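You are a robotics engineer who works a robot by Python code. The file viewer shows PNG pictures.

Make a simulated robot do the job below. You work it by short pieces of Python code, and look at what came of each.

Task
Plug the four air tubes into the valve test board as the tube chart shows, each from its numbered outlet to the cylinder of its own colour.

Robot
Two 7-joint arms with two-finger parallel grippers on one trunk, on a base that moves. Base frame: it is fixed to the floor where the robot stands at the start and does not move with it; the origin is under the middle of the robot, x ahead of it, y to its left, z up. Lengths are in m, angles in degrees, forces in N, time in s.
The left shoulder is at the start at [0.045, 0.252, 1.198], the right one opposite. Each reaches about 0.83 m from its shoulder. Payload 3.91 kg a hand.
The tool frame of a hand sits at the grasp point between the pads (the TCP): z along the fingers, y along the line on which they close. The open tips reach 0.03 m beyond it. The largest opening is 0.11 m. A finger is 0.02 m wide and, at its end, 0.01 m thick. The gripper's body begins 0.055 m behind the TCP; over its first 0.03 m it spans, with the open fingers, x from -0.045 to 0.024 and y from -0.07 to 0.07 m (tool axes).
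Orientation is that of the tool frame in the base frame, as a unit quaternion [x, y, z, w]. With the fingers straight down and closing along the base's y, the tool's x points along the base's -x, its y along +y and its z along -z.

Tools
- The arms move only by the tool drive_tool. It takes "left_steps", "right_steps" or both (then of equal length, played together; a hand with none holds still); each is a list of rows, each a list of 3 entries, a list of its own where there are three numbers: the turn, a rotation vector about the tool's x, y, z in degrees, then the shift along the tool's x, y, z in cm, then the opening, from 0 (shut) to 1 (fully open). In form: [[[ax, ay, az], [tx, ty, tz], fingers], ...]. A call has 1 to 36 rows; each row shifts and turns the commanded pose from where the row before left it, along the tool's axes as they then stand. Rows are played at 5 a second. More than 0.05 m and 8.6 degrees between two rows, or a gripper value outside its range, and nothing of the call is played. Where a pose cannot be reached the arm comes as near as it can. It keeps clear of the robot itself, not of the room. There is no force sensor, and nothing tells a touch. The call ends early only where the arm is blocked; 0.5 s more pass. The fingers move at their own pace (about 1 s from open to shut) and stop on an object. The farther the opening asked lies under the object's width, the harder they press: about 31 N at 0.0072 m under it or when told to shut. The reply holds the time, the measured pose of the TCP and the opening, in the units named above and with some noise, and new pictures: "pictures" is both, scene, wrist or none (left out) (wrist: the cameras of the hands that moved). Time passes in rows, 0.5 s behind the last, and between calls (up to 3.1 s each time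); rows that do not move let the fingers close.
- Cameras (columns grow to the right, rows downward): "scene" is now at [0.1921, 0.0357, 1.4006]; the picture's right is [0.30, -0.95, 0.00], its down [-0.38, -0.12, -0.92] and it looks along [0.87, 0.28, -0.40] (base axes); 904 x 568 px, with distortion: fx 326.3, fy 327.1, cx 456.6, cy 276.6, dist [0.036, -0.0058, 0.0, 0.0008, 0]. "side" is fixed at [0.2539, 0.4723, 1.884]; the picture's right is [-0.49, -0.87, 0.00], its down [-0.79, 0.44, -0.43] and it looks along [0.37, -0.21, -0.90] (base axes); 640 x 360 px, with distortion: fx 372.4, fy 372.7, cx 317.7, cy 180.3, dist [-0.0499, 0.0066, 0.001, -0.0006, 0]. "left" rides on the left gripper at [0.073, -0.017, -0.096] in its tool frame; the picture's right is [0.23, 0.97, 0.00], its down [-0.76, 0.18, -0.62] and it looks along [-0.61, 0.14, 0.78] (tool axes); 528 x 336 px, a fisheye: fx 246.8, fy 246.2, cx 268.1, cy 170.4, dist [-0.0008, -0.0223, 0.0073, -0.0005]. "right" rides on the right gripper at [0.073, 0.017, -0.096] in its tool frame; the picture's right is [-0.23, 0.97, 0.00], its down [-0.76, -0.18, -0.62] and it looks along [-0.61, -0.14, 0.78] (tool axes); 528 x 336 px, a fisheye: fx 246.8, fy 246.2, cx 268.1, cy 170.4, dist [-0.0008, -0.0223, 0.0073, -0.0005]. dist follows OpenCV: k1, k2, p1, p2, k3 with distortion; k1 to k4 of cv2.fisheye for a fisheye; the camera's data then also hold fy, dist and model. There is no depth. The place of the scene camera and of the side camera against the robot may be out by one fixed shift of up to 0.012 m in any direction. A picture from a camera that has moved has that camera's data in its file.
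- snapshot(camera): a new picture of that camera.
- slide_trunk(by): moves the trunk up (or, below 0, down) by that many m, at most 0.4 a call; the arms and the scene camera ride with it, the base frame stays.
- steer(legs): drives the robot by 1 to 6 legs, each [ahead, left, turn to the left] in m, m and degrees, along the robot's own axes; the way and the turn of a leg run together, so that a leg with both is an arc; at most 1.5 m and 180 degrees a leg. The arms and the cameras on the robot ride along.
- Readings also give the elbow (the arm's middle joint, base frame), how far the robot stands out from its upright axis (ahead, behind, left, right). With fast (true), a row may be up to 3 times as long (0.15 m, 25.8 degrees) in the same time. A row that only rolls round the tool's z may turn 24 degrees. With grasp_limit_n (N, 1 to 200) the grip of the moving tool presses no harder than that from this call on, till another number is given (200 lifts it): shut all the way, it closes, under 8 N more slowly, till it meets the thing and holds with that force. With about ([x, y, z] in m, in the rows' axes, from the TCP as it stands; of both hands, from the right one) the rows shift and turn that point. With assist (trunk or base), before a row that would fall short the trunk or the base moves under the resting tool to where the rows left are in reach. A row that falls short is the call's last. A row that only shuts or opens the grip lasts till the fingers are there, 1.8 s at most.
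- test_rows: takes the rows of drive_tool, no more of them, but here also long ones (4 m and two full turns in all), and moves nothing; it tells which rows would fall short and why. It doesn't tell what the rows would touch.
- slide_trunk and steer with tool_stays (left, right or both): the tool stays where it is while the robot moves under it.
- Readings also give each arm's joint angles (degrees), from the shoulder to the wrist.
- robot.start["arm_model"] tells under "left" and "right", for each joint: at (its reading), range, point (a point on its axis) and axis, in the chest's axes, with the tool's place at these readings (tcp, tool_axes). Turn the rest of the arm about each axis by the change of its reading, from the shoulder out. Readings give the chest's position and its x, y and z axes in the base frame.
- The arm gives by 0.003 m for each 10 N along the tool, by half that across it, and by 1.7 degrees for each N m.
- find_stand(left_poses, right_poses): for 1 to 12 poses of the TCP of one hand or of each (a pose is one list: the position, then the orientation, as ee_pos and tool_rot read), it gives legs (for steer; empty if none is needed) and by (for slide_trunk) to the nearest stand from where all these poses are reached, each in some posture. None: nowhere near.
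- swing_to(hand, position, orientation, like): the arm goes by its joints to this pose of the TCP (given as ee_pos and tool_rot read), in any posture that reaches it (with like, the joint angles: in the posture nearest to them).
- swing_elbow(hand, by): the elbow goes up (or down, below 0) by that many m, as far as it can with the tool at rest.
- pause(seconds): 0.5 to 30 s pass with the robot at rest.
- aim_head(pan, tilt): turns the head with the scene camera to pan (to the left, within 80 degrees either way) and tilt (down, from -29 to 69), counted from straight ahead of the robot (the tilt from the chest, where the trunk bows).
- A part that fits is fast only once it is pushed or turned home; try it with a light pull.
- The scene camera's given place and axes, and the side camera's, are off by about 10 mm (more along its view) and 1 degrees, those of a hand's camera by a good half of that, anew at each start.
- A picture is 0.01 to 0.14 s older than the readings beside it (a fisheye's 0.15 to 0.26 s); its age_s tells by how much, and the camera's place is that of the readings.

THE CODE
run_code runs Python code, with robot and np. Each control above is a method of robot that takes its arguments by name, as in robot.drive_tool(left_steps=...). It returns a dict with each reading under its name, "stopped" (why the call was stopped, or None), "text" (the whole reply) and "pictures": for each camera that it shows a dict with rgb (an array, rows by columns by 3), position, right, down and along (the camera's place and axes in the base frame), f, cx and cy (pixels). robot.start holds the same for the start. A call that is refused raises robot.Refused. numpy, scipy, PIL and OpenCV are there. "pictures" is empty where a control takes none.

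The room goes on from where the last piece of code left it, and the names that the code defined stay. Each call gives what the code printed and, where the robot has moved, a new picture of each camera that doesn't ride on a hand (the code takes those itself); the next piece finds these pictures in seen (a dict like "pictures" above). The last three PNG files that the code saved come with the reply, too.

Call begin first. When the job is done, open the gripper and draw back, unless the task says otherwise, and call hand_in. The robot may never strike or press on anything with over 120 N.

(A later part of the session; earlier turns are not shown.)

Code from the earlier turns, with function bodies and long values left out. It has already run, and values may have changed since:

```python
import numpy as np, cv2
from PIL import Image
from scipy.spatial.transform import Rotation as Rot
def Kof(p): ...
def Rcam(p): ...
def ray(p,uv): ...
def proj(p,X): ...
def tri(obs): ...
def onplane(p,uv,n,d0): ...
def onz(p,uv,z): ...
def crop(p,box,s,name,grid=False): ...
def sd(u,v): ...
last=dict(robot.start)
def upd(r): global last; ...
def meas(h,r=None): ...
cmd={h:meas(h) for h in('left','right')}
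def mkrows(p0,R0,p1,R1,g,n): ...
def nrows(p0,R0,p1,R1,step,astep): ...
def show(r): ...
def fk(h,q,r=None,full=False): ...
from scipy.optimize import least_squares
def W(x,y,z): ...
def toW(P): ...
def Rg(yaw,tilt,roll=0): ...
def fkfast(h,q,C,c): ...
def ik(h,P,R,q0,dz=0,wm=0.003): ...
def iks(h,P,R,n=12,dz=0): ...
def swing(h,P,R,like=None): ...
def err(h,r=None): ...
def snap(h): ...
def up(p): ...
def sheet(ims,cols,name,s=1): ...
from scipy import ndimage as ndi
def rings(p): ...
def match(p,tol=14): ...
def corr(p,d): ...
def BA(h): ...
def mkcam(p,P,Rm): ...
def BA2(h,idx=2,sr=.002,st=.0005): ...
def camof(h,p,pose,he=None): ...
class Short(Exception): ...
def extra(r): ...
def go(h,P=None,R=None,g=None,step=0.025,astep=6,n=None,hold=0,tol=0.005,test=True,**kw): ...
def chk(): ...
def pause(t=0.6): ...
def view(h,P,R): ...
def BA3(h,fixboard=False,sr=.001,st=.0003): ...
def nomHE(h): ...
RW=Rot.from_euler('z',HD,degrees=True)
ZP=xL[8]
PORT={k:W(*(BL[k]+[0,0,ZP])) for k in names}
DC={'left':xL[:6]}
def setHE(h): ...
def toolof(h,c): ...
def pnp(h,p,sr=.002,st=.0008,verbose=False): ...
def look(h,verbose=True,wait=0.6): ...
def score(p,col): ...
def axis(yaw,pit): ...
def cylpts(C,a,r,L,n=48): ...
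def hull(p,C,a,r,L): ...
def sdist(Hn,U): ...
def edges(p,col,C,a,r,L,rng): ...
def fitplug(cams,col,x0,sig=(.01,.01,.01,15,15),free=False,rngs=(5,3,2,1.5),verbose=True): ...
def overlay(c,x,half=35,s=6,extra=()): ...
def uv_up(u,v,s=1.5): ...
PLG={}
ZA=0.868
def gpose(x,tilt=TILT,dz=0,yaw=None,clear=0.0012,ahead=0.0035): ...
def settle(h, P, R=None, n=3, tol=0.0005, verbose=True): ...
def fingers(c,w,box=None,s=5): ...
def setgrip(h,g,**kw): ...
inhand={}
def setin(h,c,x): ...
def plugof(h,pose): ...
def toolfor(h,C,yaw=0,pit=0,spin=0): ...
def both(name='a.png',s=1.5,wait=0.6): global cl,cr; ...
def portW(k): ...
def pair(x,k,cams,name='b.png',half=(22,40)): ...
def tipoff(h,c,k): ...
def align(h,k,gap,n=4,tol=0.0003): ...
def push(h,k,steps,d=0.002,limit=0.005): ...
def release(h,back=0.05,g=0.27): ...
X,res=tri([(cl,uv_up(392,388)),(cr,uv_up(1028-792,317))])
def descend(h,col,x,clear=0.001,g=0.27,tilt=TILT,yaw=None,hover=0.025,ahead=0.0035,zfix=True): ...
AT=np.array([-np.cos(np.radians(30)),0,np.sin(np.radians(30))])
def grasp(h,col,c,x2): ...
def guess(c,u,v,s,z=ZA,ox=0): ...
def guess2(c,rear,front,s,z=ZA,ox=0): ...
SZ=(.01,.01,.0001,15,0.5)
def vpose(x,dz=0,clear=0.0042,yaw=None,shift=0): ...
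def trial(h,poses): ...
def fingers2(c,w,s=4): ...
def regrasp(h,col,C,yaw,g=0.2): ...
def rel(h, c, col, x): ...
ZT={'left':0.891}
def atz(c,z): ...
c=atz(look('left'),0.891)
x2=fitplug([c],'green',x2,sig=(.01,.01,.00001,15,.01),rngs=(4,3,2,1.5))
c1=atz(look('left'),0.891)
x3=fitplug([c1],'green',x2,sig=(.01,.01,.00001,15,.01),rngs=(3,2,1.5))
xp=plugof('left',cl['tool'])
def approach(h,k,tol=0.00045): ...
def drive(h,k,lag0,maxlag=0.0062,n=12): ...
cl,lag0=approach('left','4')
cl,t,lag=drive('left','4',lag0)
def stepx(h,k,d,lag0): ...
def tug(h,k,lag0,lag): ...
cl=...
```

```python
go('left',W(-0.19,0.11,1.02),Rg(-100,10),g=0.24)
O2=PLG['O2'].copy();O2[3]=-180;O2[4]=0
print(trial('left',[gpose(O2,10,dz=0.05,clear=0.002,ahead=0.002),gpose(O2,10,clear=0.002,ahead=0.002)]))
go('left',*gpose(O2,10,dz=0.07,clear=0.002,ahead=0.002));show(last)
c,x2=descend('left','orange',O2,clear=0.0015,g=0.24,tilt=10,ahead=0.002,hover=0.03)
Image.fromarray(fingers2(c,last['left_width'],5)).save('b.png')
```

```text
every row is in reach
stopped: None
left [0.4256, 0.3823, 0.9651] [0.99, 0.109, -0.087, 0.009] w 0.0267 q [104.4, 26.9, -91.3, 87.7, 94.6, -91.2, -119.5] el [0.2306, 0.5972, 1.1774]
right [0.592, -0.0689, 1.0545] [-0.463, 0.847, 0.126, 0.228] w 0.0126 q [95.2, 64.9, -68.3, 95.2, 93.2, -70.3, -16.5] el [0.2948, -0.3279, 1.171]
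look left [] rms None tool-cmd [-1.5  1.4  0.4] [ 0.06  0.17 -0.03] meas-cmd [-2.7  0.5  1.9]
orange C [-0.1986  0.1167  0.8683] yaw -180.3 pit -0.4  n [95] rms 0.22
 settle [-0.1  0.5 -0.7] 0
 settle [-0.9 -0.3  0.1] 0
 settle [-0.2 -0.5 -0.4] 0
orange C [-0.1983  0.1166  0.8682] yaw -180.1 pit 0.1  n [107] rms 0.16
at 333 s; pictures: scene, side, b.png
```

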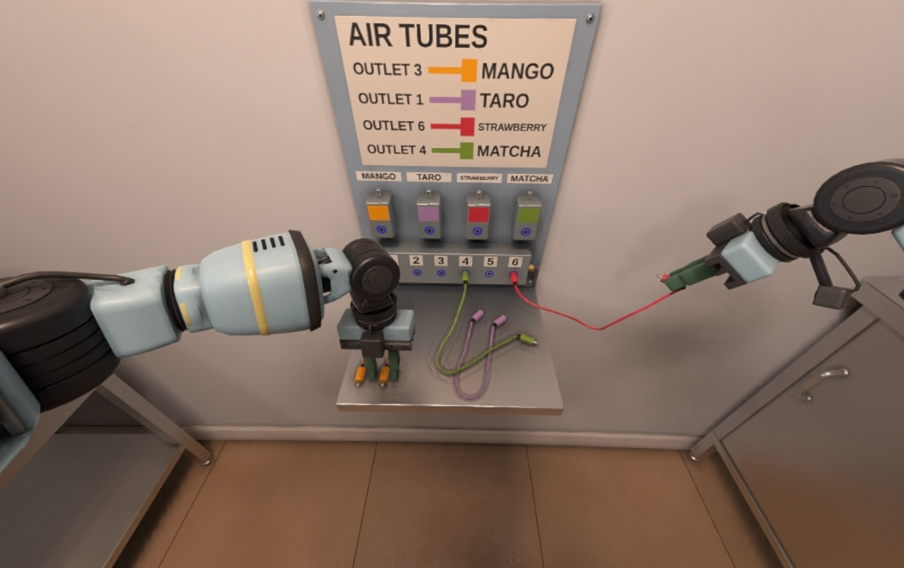

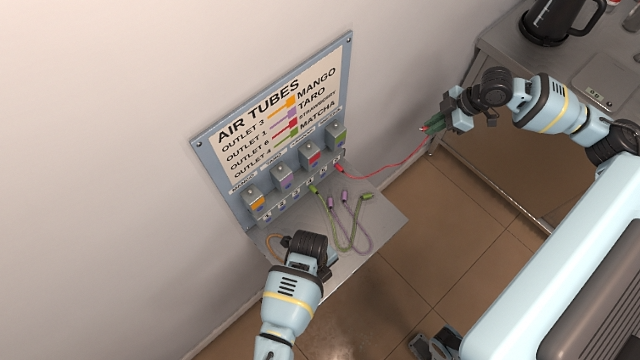

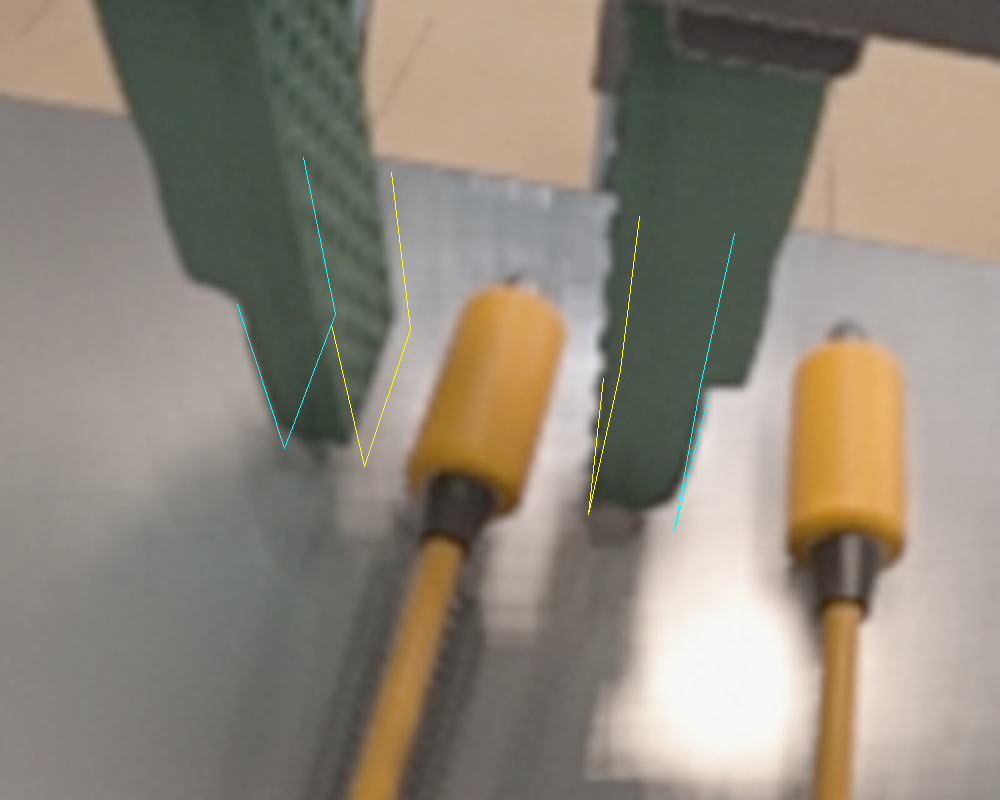

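```python
setgrip('left',0.0)
c1=look('left');x3=fitplug([c1],'orange',x2,sig=SZ,rngs=(3,2,1.5));setin('left',c1,x3)
t10=np.radians(10);inhand['left']=(inhand['left'][0],np.array([-np.cos(t10),0,np.sin(t10)]))
go('left',cmd['left'][0]+[0,0,0.015],step=0.008)
go('left',*toolfor('left',[-0.18,0.055,0.885],-115),step=0.01,astep=5)
cl=look('left');sheet([up(cl)],1,'a.png',2)
crop(robot.snapshot(camera='scene')['pictures']['scene'],(300,230,600,430),4,'b.png')
```

```text
left width 0.0127 
look left [] rms None tool-cmd [-0.2  1.6  0.4] [-0.02  0.04 -0.24] meas-cmd [-2.5 -0.3 -0.3]
orange C [-0.1979  0.116   0.8683] yaw -180.6 pit 0.7  n [75] rms 0.34
inhand left [ 0.38  1.18 26.1 ] [-0.987 -0.002  0.163]
look left ['5'] rms 0.0 tool-cmd [-2.4  1.1  1.5] [ 0.1   0.2  -0.45] meas-cmd [-2.2  0.6  2. ]
at 339 s; pictures: scene, side, a.png, b.png
```

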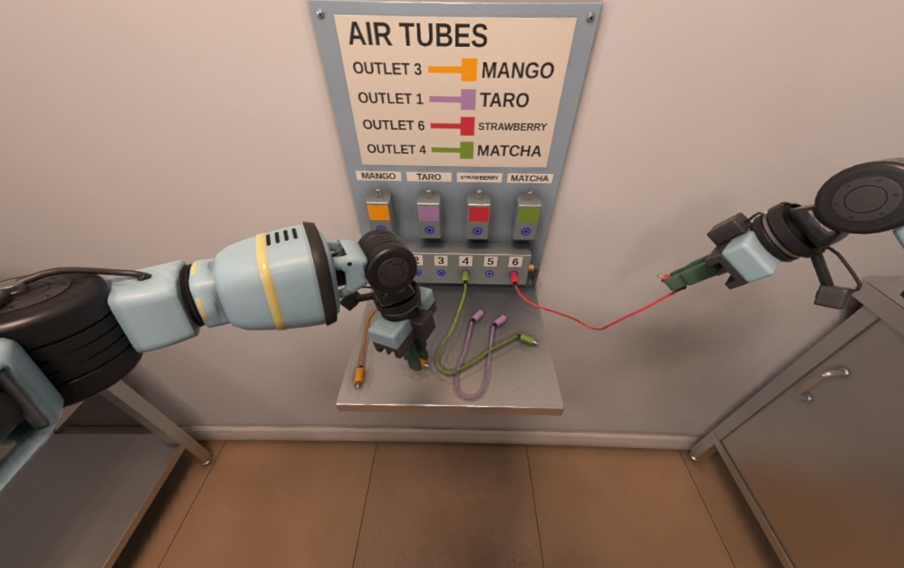

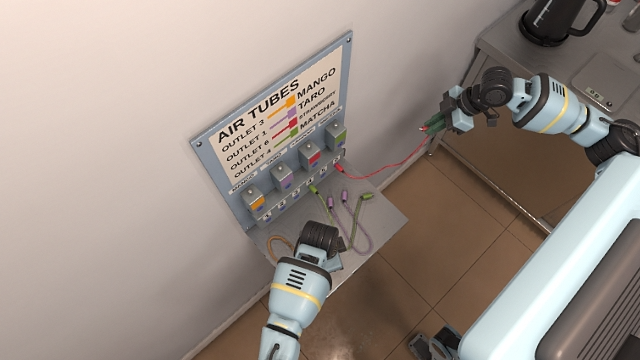

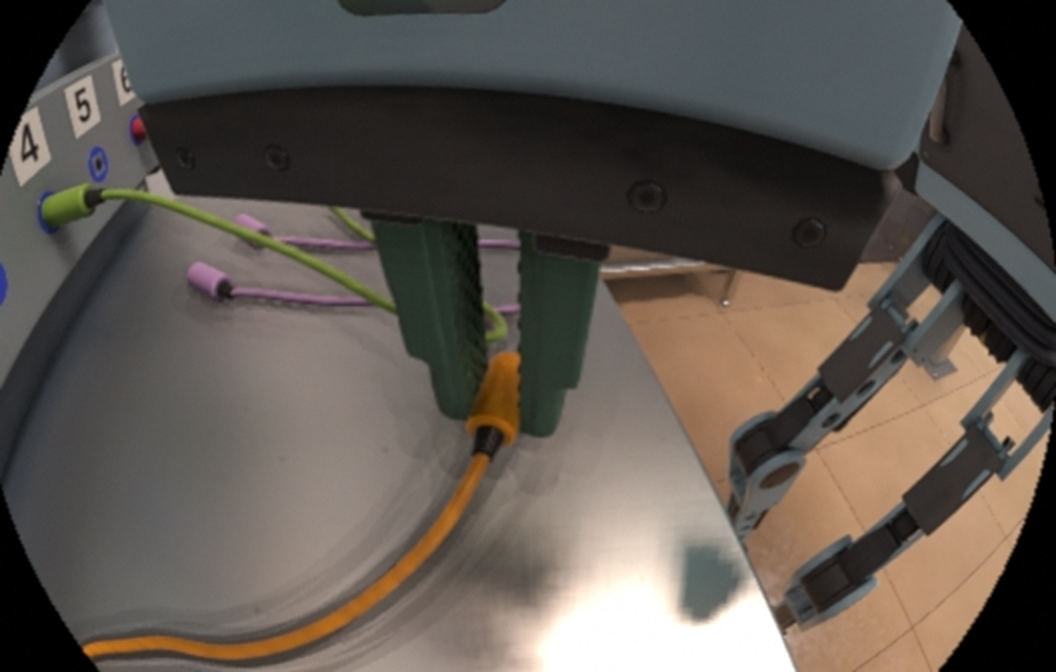

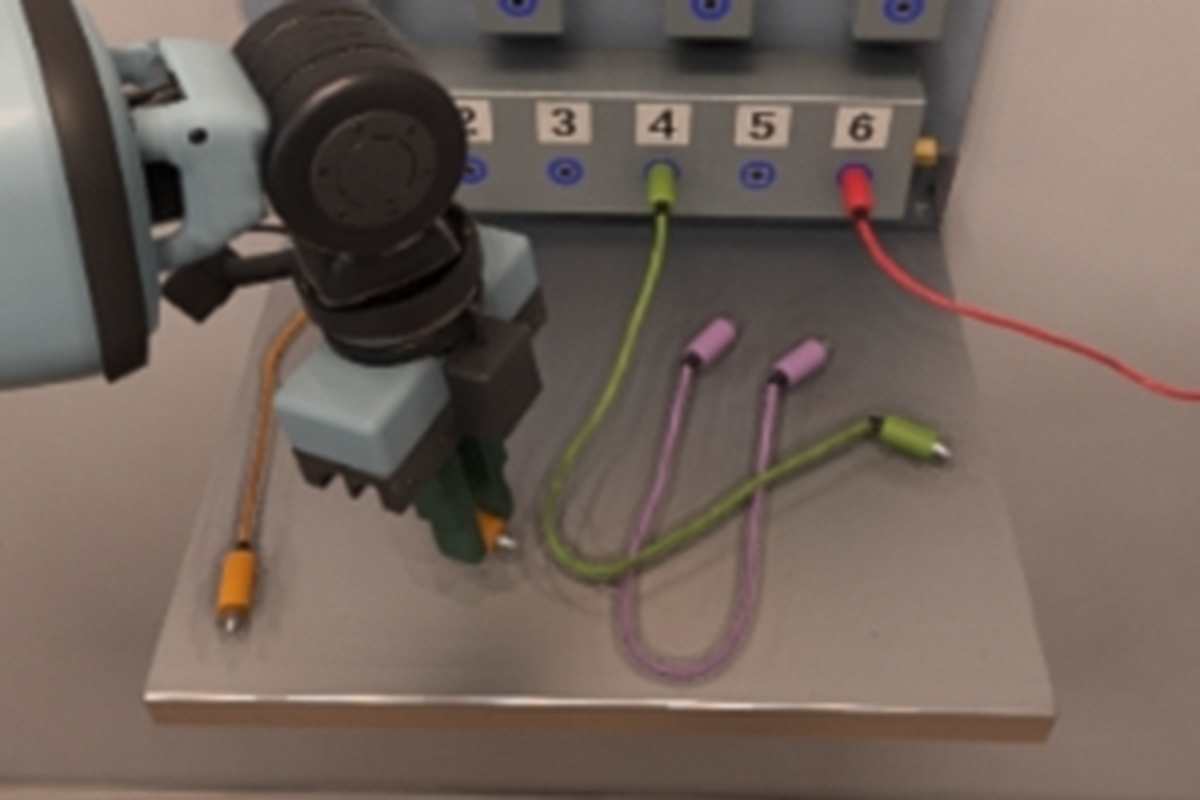

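```python
YC={'left':0.0010,'right':0.0}
SZ0=(.01,.01,.00001,15,.01)
def touchdown(h,col,x,c):
    off=cmd[h][0]-c['tool'][0];off[2]=0
    P,R=gpose(x,ahead=0.0027);P=P+off-R.apply([0,YC[h],0]);P[2]=ZT[h]+0.003
    go(h,P,R,step=0.005,astep=4)
    for i in range(2):
        c=look(h,verbose=False);x=fitplug([c],col,[x[0],x[1],ZA+0.0003,x[3],0],sig=SZ0,rngs=(4,3,2,1.5),verbose=False)
        P2,R2=gpose(x,ahead=0.0027);P2=P2-R2.apply([0,YC[h],0]);e=P2-c['tool'][0];e[2]=0
        da=np.degrees((R2*c['tool'][1].inv()).as_rotvec()[2]);print(' off',(RW.inv().apply(e)*1000).round(1),'dyaw %.1f'%da,'z',round(c['tool'][0][2],4))
        if np.linalg.norm(e)<0.0015 and abs(da)<3: break
        go(h,cmd[h][0]+e,Rot.from_euler('z',da,degrees=True)*cmd[h][1],step=0.004)
    P=cmd[h][0].copy();P[2]=ZT[h]-0.002;go(h,P,step=0.003)
    c=look(h);c=atz(c,ZT[h]);x2=fitplug([c],col,x,sig=SZ0,rngs=(4,3,2,1.5));setin(h,c,x2)
    return c,x2
def close(h,col,c,x2):
    Co=inhand[h][0].copy()
    setgrip(h,0.0)
    c1=atz(look(h,verbose=False),ZT[h]);inhand[h]=(np.array([Co[0],YC[h],Co[2]]),AT.copy());x=plugof(h,c1['tool']);x[2]=x2[2]
    x3=fitplug([c1],col,x,sig=(.002,.002,.00001,.3,.01),rngs=(2,1.5));setin(h,c1,x3)
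    inhand[h]=(inhand[h][0],AT.copy())
    return c1,x3
def putdown(h,col,C,yaw,g=0.2):
    P,R=toolfor(h,[C[0],C[1],ZA+0.005],yaw);go(h,P,R,step=0.012)
    c=look(h,verbose=False);x=plugof(h,c['tool'])
    go(h,cmd[h][0]+[0,0,ZA+0.0003-x[2]],n=1)
    setgrip(h,g)
    go(h,cmd[h][0]+[0,0,0.002],n=1)
    c=look(h,verbose=False);x=plugof(h,c['tool']);x[2]=ZA+0.0003;x[4]=0
    x=fitplug([c],col,x,sig=SZ0,rngs=(5,3,2,1.5))
    return c,x
c,x=putdown('left','orange',[-0.18,0.055],-115)
c,x2=touchdown('left','orange',x,c)
Image.fromarray(fingers2(c,last['left_width'],5)).save('b.png')
```

```text
left width 0.0217 
orange C [-0.1807  0.0583  0.8683] yaw -136.3 pit 0.0  n [103] rms 0.29
 off [3.6 0.2 0. ] dyaw -7.6 z 0.8945
 off [-2.9 -2.3  0. ] dyaw -0.1 z 0.8962
look left [] rms None tool-cmd [0.  2.5 1.8] [-0.22  0.28 -0.09] meas-cmd [-1.7  0.9  2.4]
orange C [-0.1795  0.0578  0.8683] yaw -144.0 pit 0.0  n [93] rms 0.22
inhand left [-0.11  1.28 26.37] [-0.863  0.002  0.505]
at 349 s; pictures: scene, side, b.png
```

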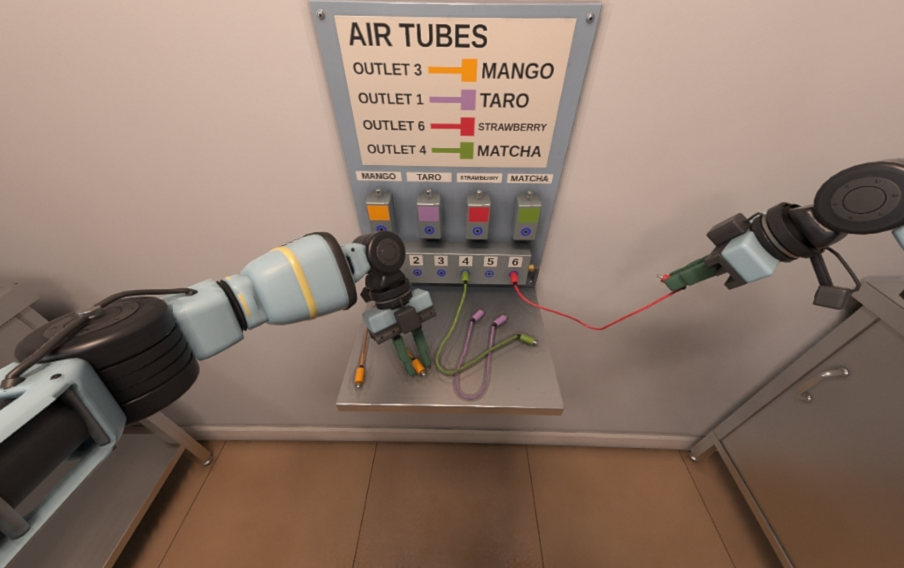

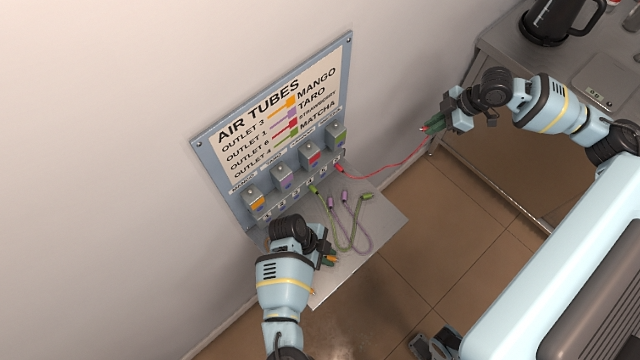

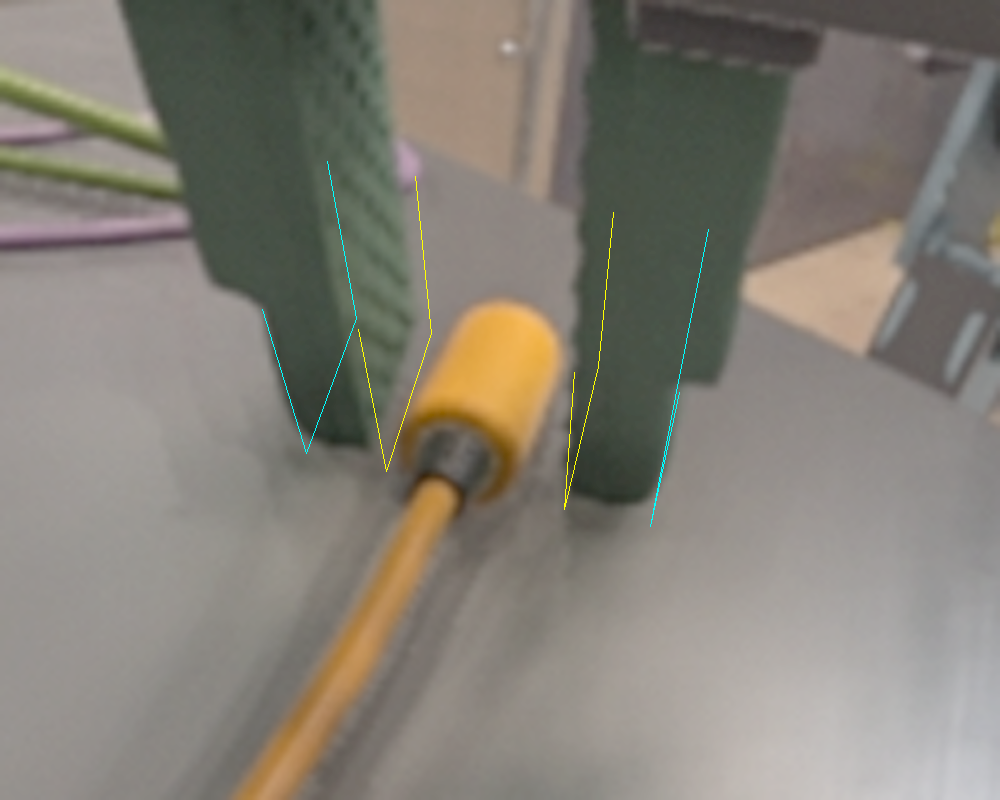

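```python
c1,x3=close('left','orange',c,x2)
go('left',cmd['left'][0]+[0,0,0.03],step=0.01)
go('left',*toolfor('left',[-0.17,0.04,0.96],-100),step=0.012,astep=5)
def sc(box=(300,200,600,430),s=3): return np.asarray(crop(robot.snapshot(camera='scene')['pictures']['scene'],box,s,None))
def sdv(box=(230,140,420,320),s=4): return np.asarray(crop(robot.snapshot(camera='side')['pictures']['side'],box,s,None))
pause();i1=sc()
go('left',*toolfor('left',[-0.13,0.025,0.99],-60),step=0.012,astep=5)
pause();i2=sc()
sheet([i1,i2],2,'b.png')
both()
```

```text
left width 0.0127 
orange C [-0.1794  0.0575  0.8683] yaw -144.1 pit 0.1  n [66] rms 0.46
inhand left [ 0.22  1.29 26.11] [-0.866  0.002  0.5  ]
look left ['orange', '3', '2', '1'] rms 0.03 tool-cmd [-1.8 -0.1  0.9] [ 0.01  0.3  -0.39] meas-cmd [-1.3 -0.2  0.9]
look right [] rms None tool-cmd [-0.1 -0.4  1.1] [ 0.16 -0.12 -0.2 ] meas-cmd [0.1 0.6 0.1]
at 360 s; pictures: scene, side, b.png, a.png
```

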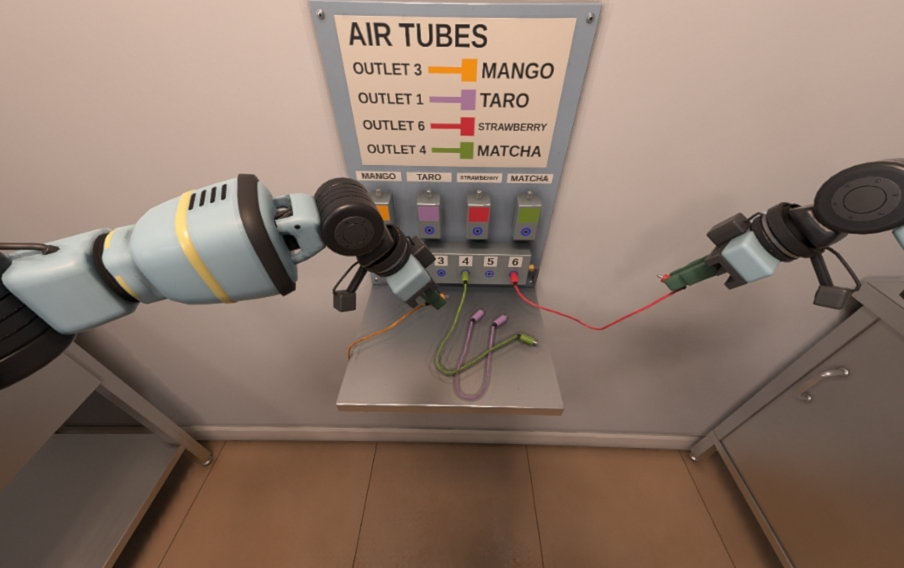

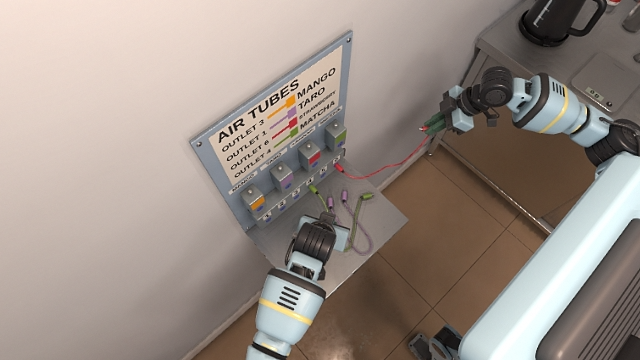

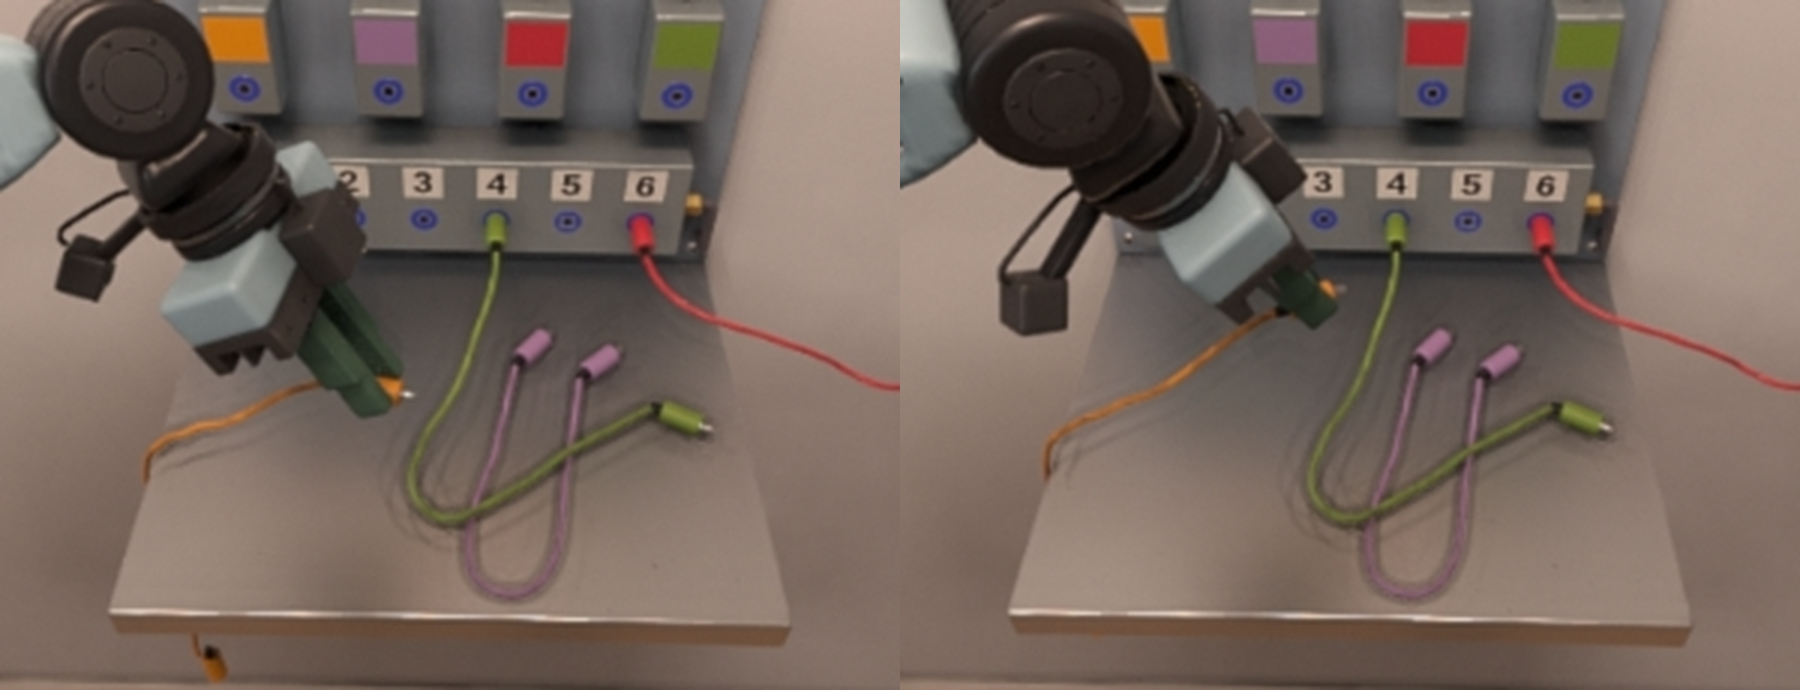

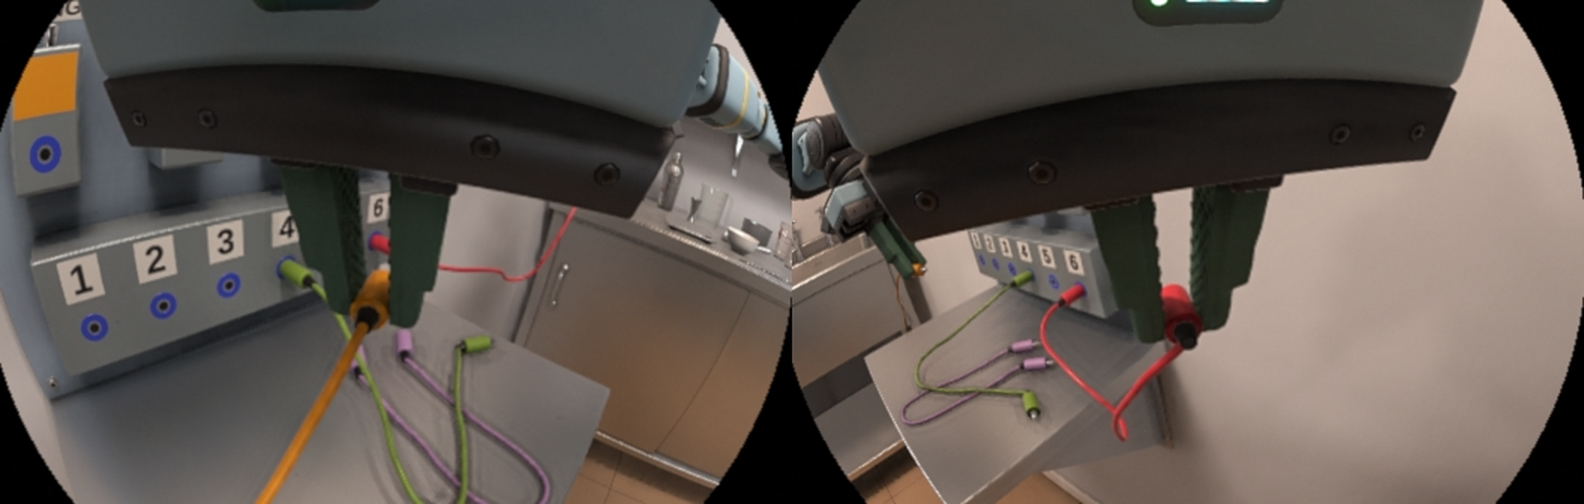

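```python
go('left',*toolfor('left',[-0.13,0.19,1.03],-60),step=0.015)
pause(1.0);i1=sc((200,150,600,520),2)
go('left',*toolfor('left',[-0.13,0.19,1.27],-30),step=0.015)
pause(2.0);i2=sc((200,150,600,520),2)
sheet([i1,i2],2,'b.png');show(last)
```

```text
stopped: None
left [0.4596, 0.47, 1.2943] [0.147, 0.955, -0.039, 0.254] w 0.0127 q [132.6, 41.5, -77.1, 89.8, 97.1, -89.8, 21.6] el [0.149, 0.6573, 1.3122]
right [0.592, -0.069, 1.0545] [-0.464, 0.847, 0.126, 0.228] w 0.0126 q [96.3, 65.1, -68.9, 95.5, 93.5, -70.3, -16.3] el [0.2941, -0.3294, 1.1696]
at 371 s; pictures: scene, side, b.png
```

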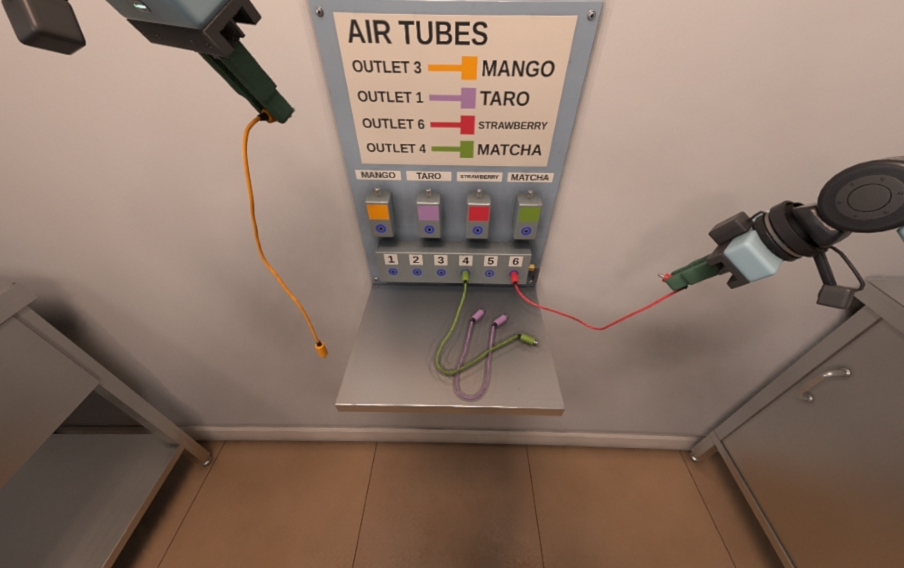

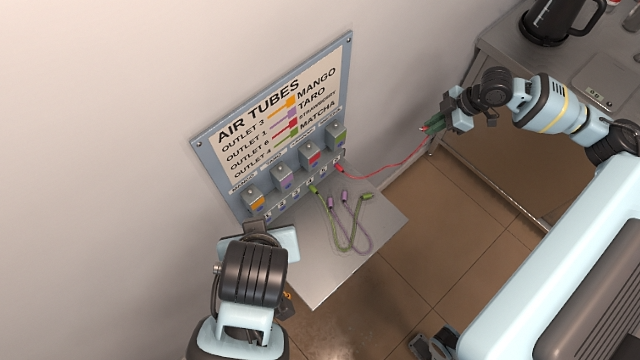

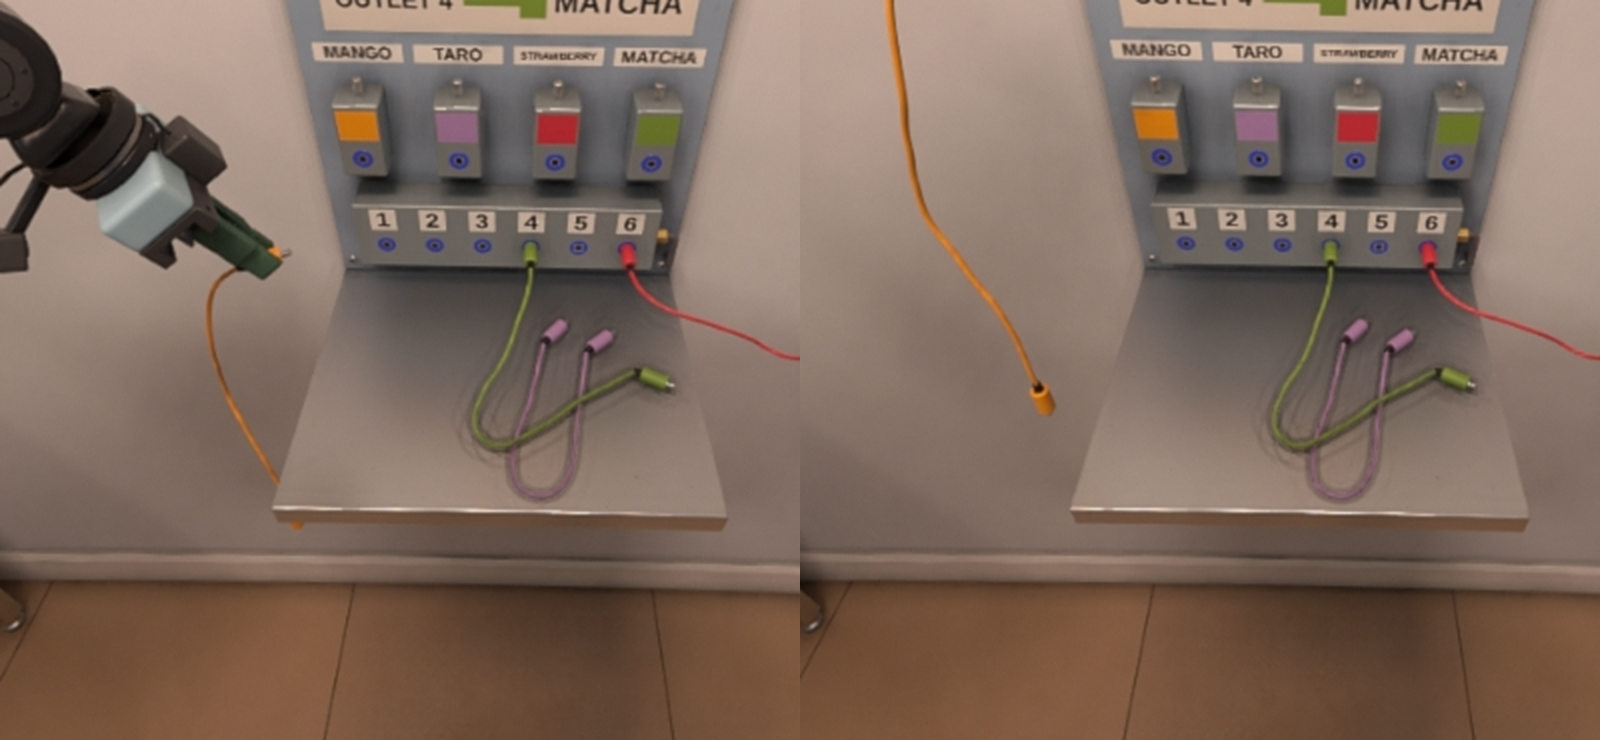

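```python
def blobs(p,col,amin=15):
    s,ok=score(p,col);m=ndi.binary_opening(ok,np.ones((4,4)));l,n=ndi.label(m)
    return [(np.array(ndi.center_of_mass(l==i)[::-1]).round(1),int((l==i).sum())) for i in range(1,n+1) if (l==i).sum()>=amin]
def rings2(p,uv,rad=7):
    a=p['rgb'].astype(float); b=(a[...,2]-0.5*(a[...,0]+a[...,1]))/(a.sum(2)/3+15);out={}
    for k,u in uv.items():
        x,y=int(u[0]),int(u[1]);w=np.clip(b[y-rad:y+rad+1,x-rad:x+rad+1]-0.25,0,None)
        if w.size and w.sum()>2: cy,cx=ndi.center_of_mass(w);out[k]=np.array([x-rad+cx,y-rad+cy])
    return out
def fixcam(p,keys,rad=9):
    q=p
    for it in range(2):
        o=rings2(p,{k:proj(q,PORT[k]) for k in keys},rad);X=np.array([PORT[k] for k in o]);U=np.array(list(o.values()))
        s=least_squares(lambda e:np.r_[((proj(corr(p,e),X)-U)/0.2).ravel(),e/[.02,.02,.02,.008,.008,.008]],np.zeros(6),x_scale=.001,loss='soft_l1');q=corr(p,s.x)
    print(list(o),np.abs(proj(q,X)-U).max().round(2),np.degrees(s.x[:3]).round(2),(s.x[3:]*1000).round(1));return s.x
ps=robot.snapshot(camera='scene')['pictures']['scene'];DC['scene']=fixcam(ps,['1','2','3','5','orange','purple','red','green'])
pd=robot.snapshot(camera='side')['pictures']['side'];DC['side']=fixcam(pd,['2','3','5','purple','red','green'],6)
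print(blobs(ps,'orange'),blobs(pd,'orange',5))
X,res=tri([(corr(ps,DC['scene']),(321.5,349.5)),(corr(pd,DC['side']),(286,293))]);print(toW(X),res)
crop(pd,(220,200,380,340),6,'b.png')
```

```text
['1', '2', '3', '5', 'orange', 'purple', 'red', 'green'] 0.13 [ 0.65 -0.07 -0.97] [  3.3  -3.1 -12.1]
Traceback (most recent call last):
  File "code59", line 18, in <module>
    pd=robot.snapshot(camera='side')['pictures']['side'];DC['side']=fixcam(pd,['2','3','5','purple','red','green'],6)
                                                                    ~~~~~~^^^^^^^^^^^^^^^^^^^^^^^^^^^^^^^^^^^^^^^^^^^
  File "code59", line 15, in fixcam
    s=least_squares(lambda e:np.r_[((proj(corr(p,e),X)-U)/0.2).ravel(),e/[.02,.02,.02,.008,.008,.008]],np.zeros(6),x_scale=.001,loss='soft_l1');q=corr(p,s.x)
  File "code59", line 15, in <lambda>
    s=least_squares(lambda e:np.r_[((proj(corr(p,e),X)-U)/0.2).ravel(),e/[.02,.02,.02,.008,.008,.008]],np.zeros(6),x_scale=.001,loss='soft_l1');q=corr(p,s.x)
                                     ~~~~^^^^^^^^^^^^^
  File "code2", line 20, in proj
    else: uv=cv2.projectPoints(c,np.zeros(3),np.zeros(3),Kof(p),np.array(p['dist'],float))[0].reshape(-1,2)
             ^^^^^^^^^^^^^^^^^^^^^^^^^^^^^^^^^^^^^^^^^^^^^^^^^^^^^^^^^^^^^^^^^^^^^^^^^^^^^^^^^^^^^^^^
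AttributeError: 'NoneType' object has no attribute 'reshape'
at 371 s; pictures: none, as the robot has not moved
```

```python
def scene():
    p=robot.snapshot(camera='scene')['pictures']['scene'];return corr(p,DC['scene'])
cs_=scene();cr=look('right',wait=0)
print(blobs(cs_,'orange'),blobs(cr,'orange',5),blobs(pd,'orange',5))
print(toW(tri([(cs_,(321.5,349.5)),(pd,(286,293))])[0]))
crop(up(cr),(0,100,200,300),5,'b.png')
```

```text
look right [] rms None tool-cmd [-0.1 -0.4  1.1] [ 0.17 -0.12 -0.21] meas-cmd [0.1 0.5 0.1]
[(array([460.3,  67.5]), 582), (array([269. , 116.7]), 64), (array([245.2, 145.9]), 168), (array([247.5, 176.5]), 73), (array([250., 192.]), 44), (array([251.5, 204. ]), 28), (array([377.6, 211.5]), 322), (array([320.8, 348.8]), 134)] [(array([471.9, 133.6]), 50)] [(array([290. , 101.1]), 76), (array([257.5, 202.9]), 70)]
[-0.1859  0.2085  0.9264]
at 371 s; pictures: b.png
```

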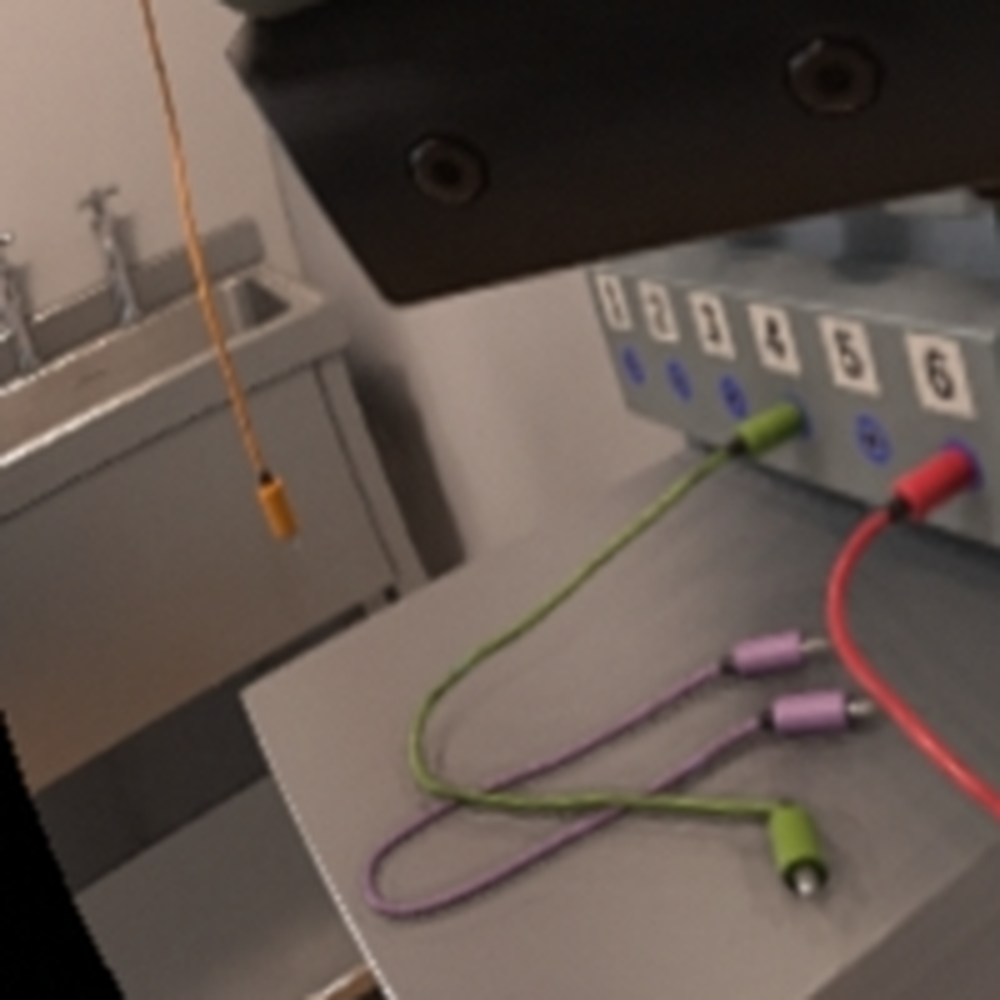

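```python
print(toW(tri([(cs_,(320.8,348.8)),(cr,(471.9,133.6))])[0]))
go('left',*toolfor('left',[-0.05,0.11,1.26],0),step=0.01,astep=4)
pause(2.0);cs_=scene();cr=look('right',wait=0);print(blobs(cs_,'orange'),blobs(cr,'orange',5))
i1=np.asarray(crop(cs_,(260,150,600,430),2.5,None))
go('left',*toolfor('left',[-0.05,0.11,1.225],0),step=0.007)
go('left',*toolfor('left',[-0.085,0.11,1.19],0),step=0.007)
go('left',*toolfor('left',[-0.135,0.10,1.135],0),step=0.007)
pause();i2=sc((260,150,600,430),2.5)
sheet([i1,i2],2,'b.png');cr=look('right',wait=0);crop(up(cr),(0,100,200,300),4,'a.png')
```

```text
[-0.1879  0.2138  0.9234]
look right [] rms None tool-cmd [-0.1 -0.4  1.1] [ 0.16 -0.12 -0.2 ] meas-cmd [0.1 0.6 0.1]
[(array([459.3,  72. ]), 588), (array([367.5, 110.8]), 135), (array([364.5, 176.5]), 24), (array([378.5, 213. ]), 303), (array([389.5, 324.6]), 98)] [(array([439.6, 131. ]), 66)]
look right [] rms None tool-cmd [-0.1 -0.4  1.1] [ 0.17 -0.12 -0.2 ] meas-cmd [0.1 0.5 0.1]
at 387 s; pictures: scene, side, b.png, a.png
```

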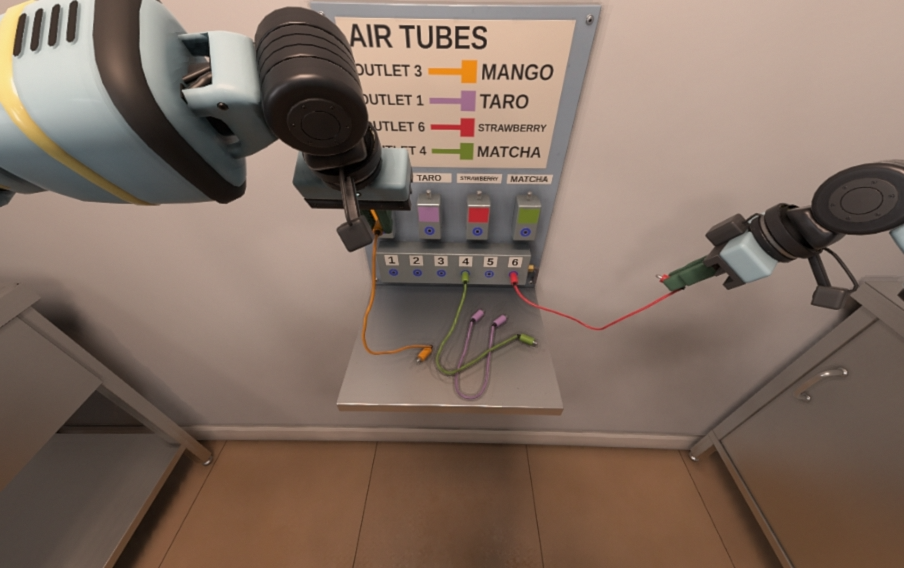

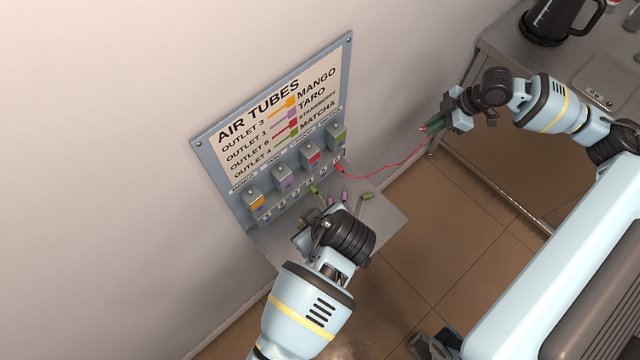

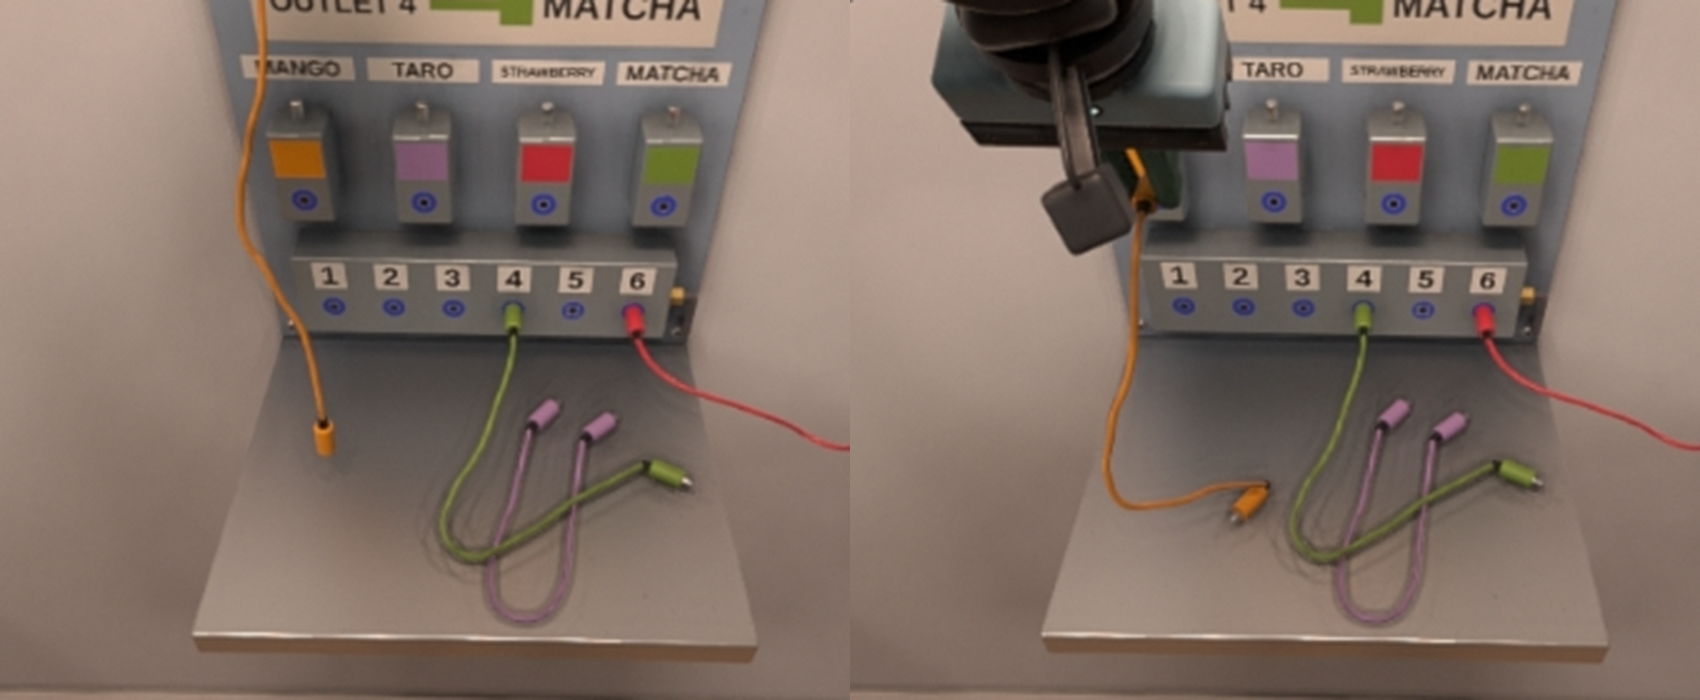

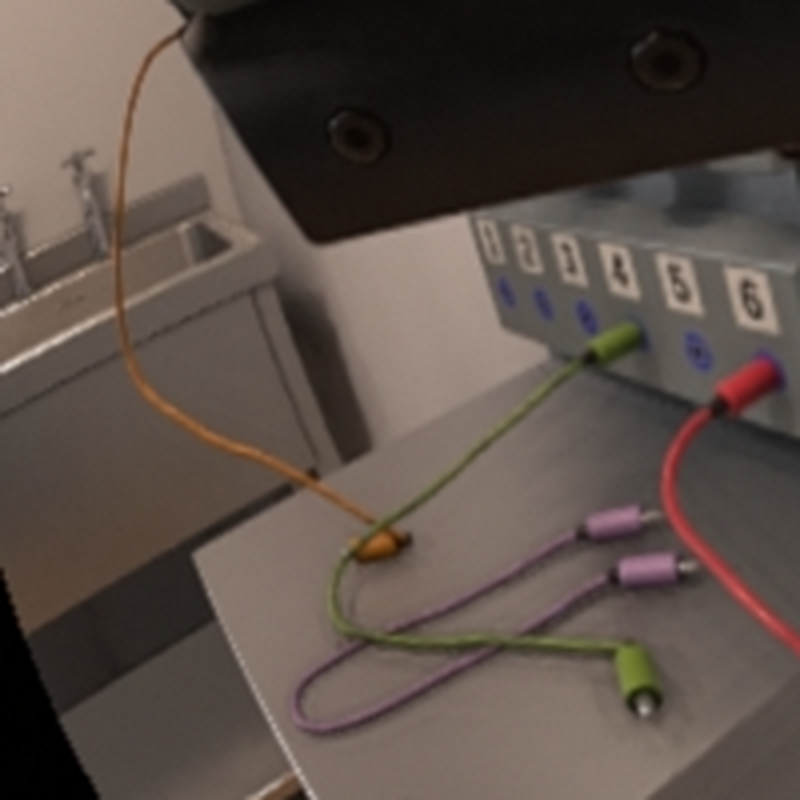

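```python
go('left',*toolfor('left',[-0.075,0.06,1.07],0),step=0.01)
pause();i1=sc((260,150,600,430),2.5)
go('left',*toolfor('left',[-0.045,0.03,0.98],0),step=0.01)
go('left',*toolfor('left',portW('3')+[-0.034,0,0],0),step=0.01)
pause();i2=sc((260,150,600,430),2.5)
sheet([i1,i2],2,'b.png');cl=look('left');cr=look('right',wait=0)
sheet([overlay(cl,plugof('left',cl['tool']),35,10,extra=[PORT['3']]),np.asarray(crop(up(cr),(0,100,200,300),3.5,None))],2,'a.png')
```

```text
look left ['green', '1', '5'] rms 0.02 tool-cmd [-0.8 -2.2  0.7] [ 0.03  0.36 -0.23] meas-cmd [-0.8 -1.7  0.9]
look right [] rms None tool-cmd [-0.1 -0.4  1.1] [ 0.17 -0.12 -0.2 ] meas-cmd [0.1 0.5 0.1]
at 401 s; pictures: scene, side, b.png, a.png
```

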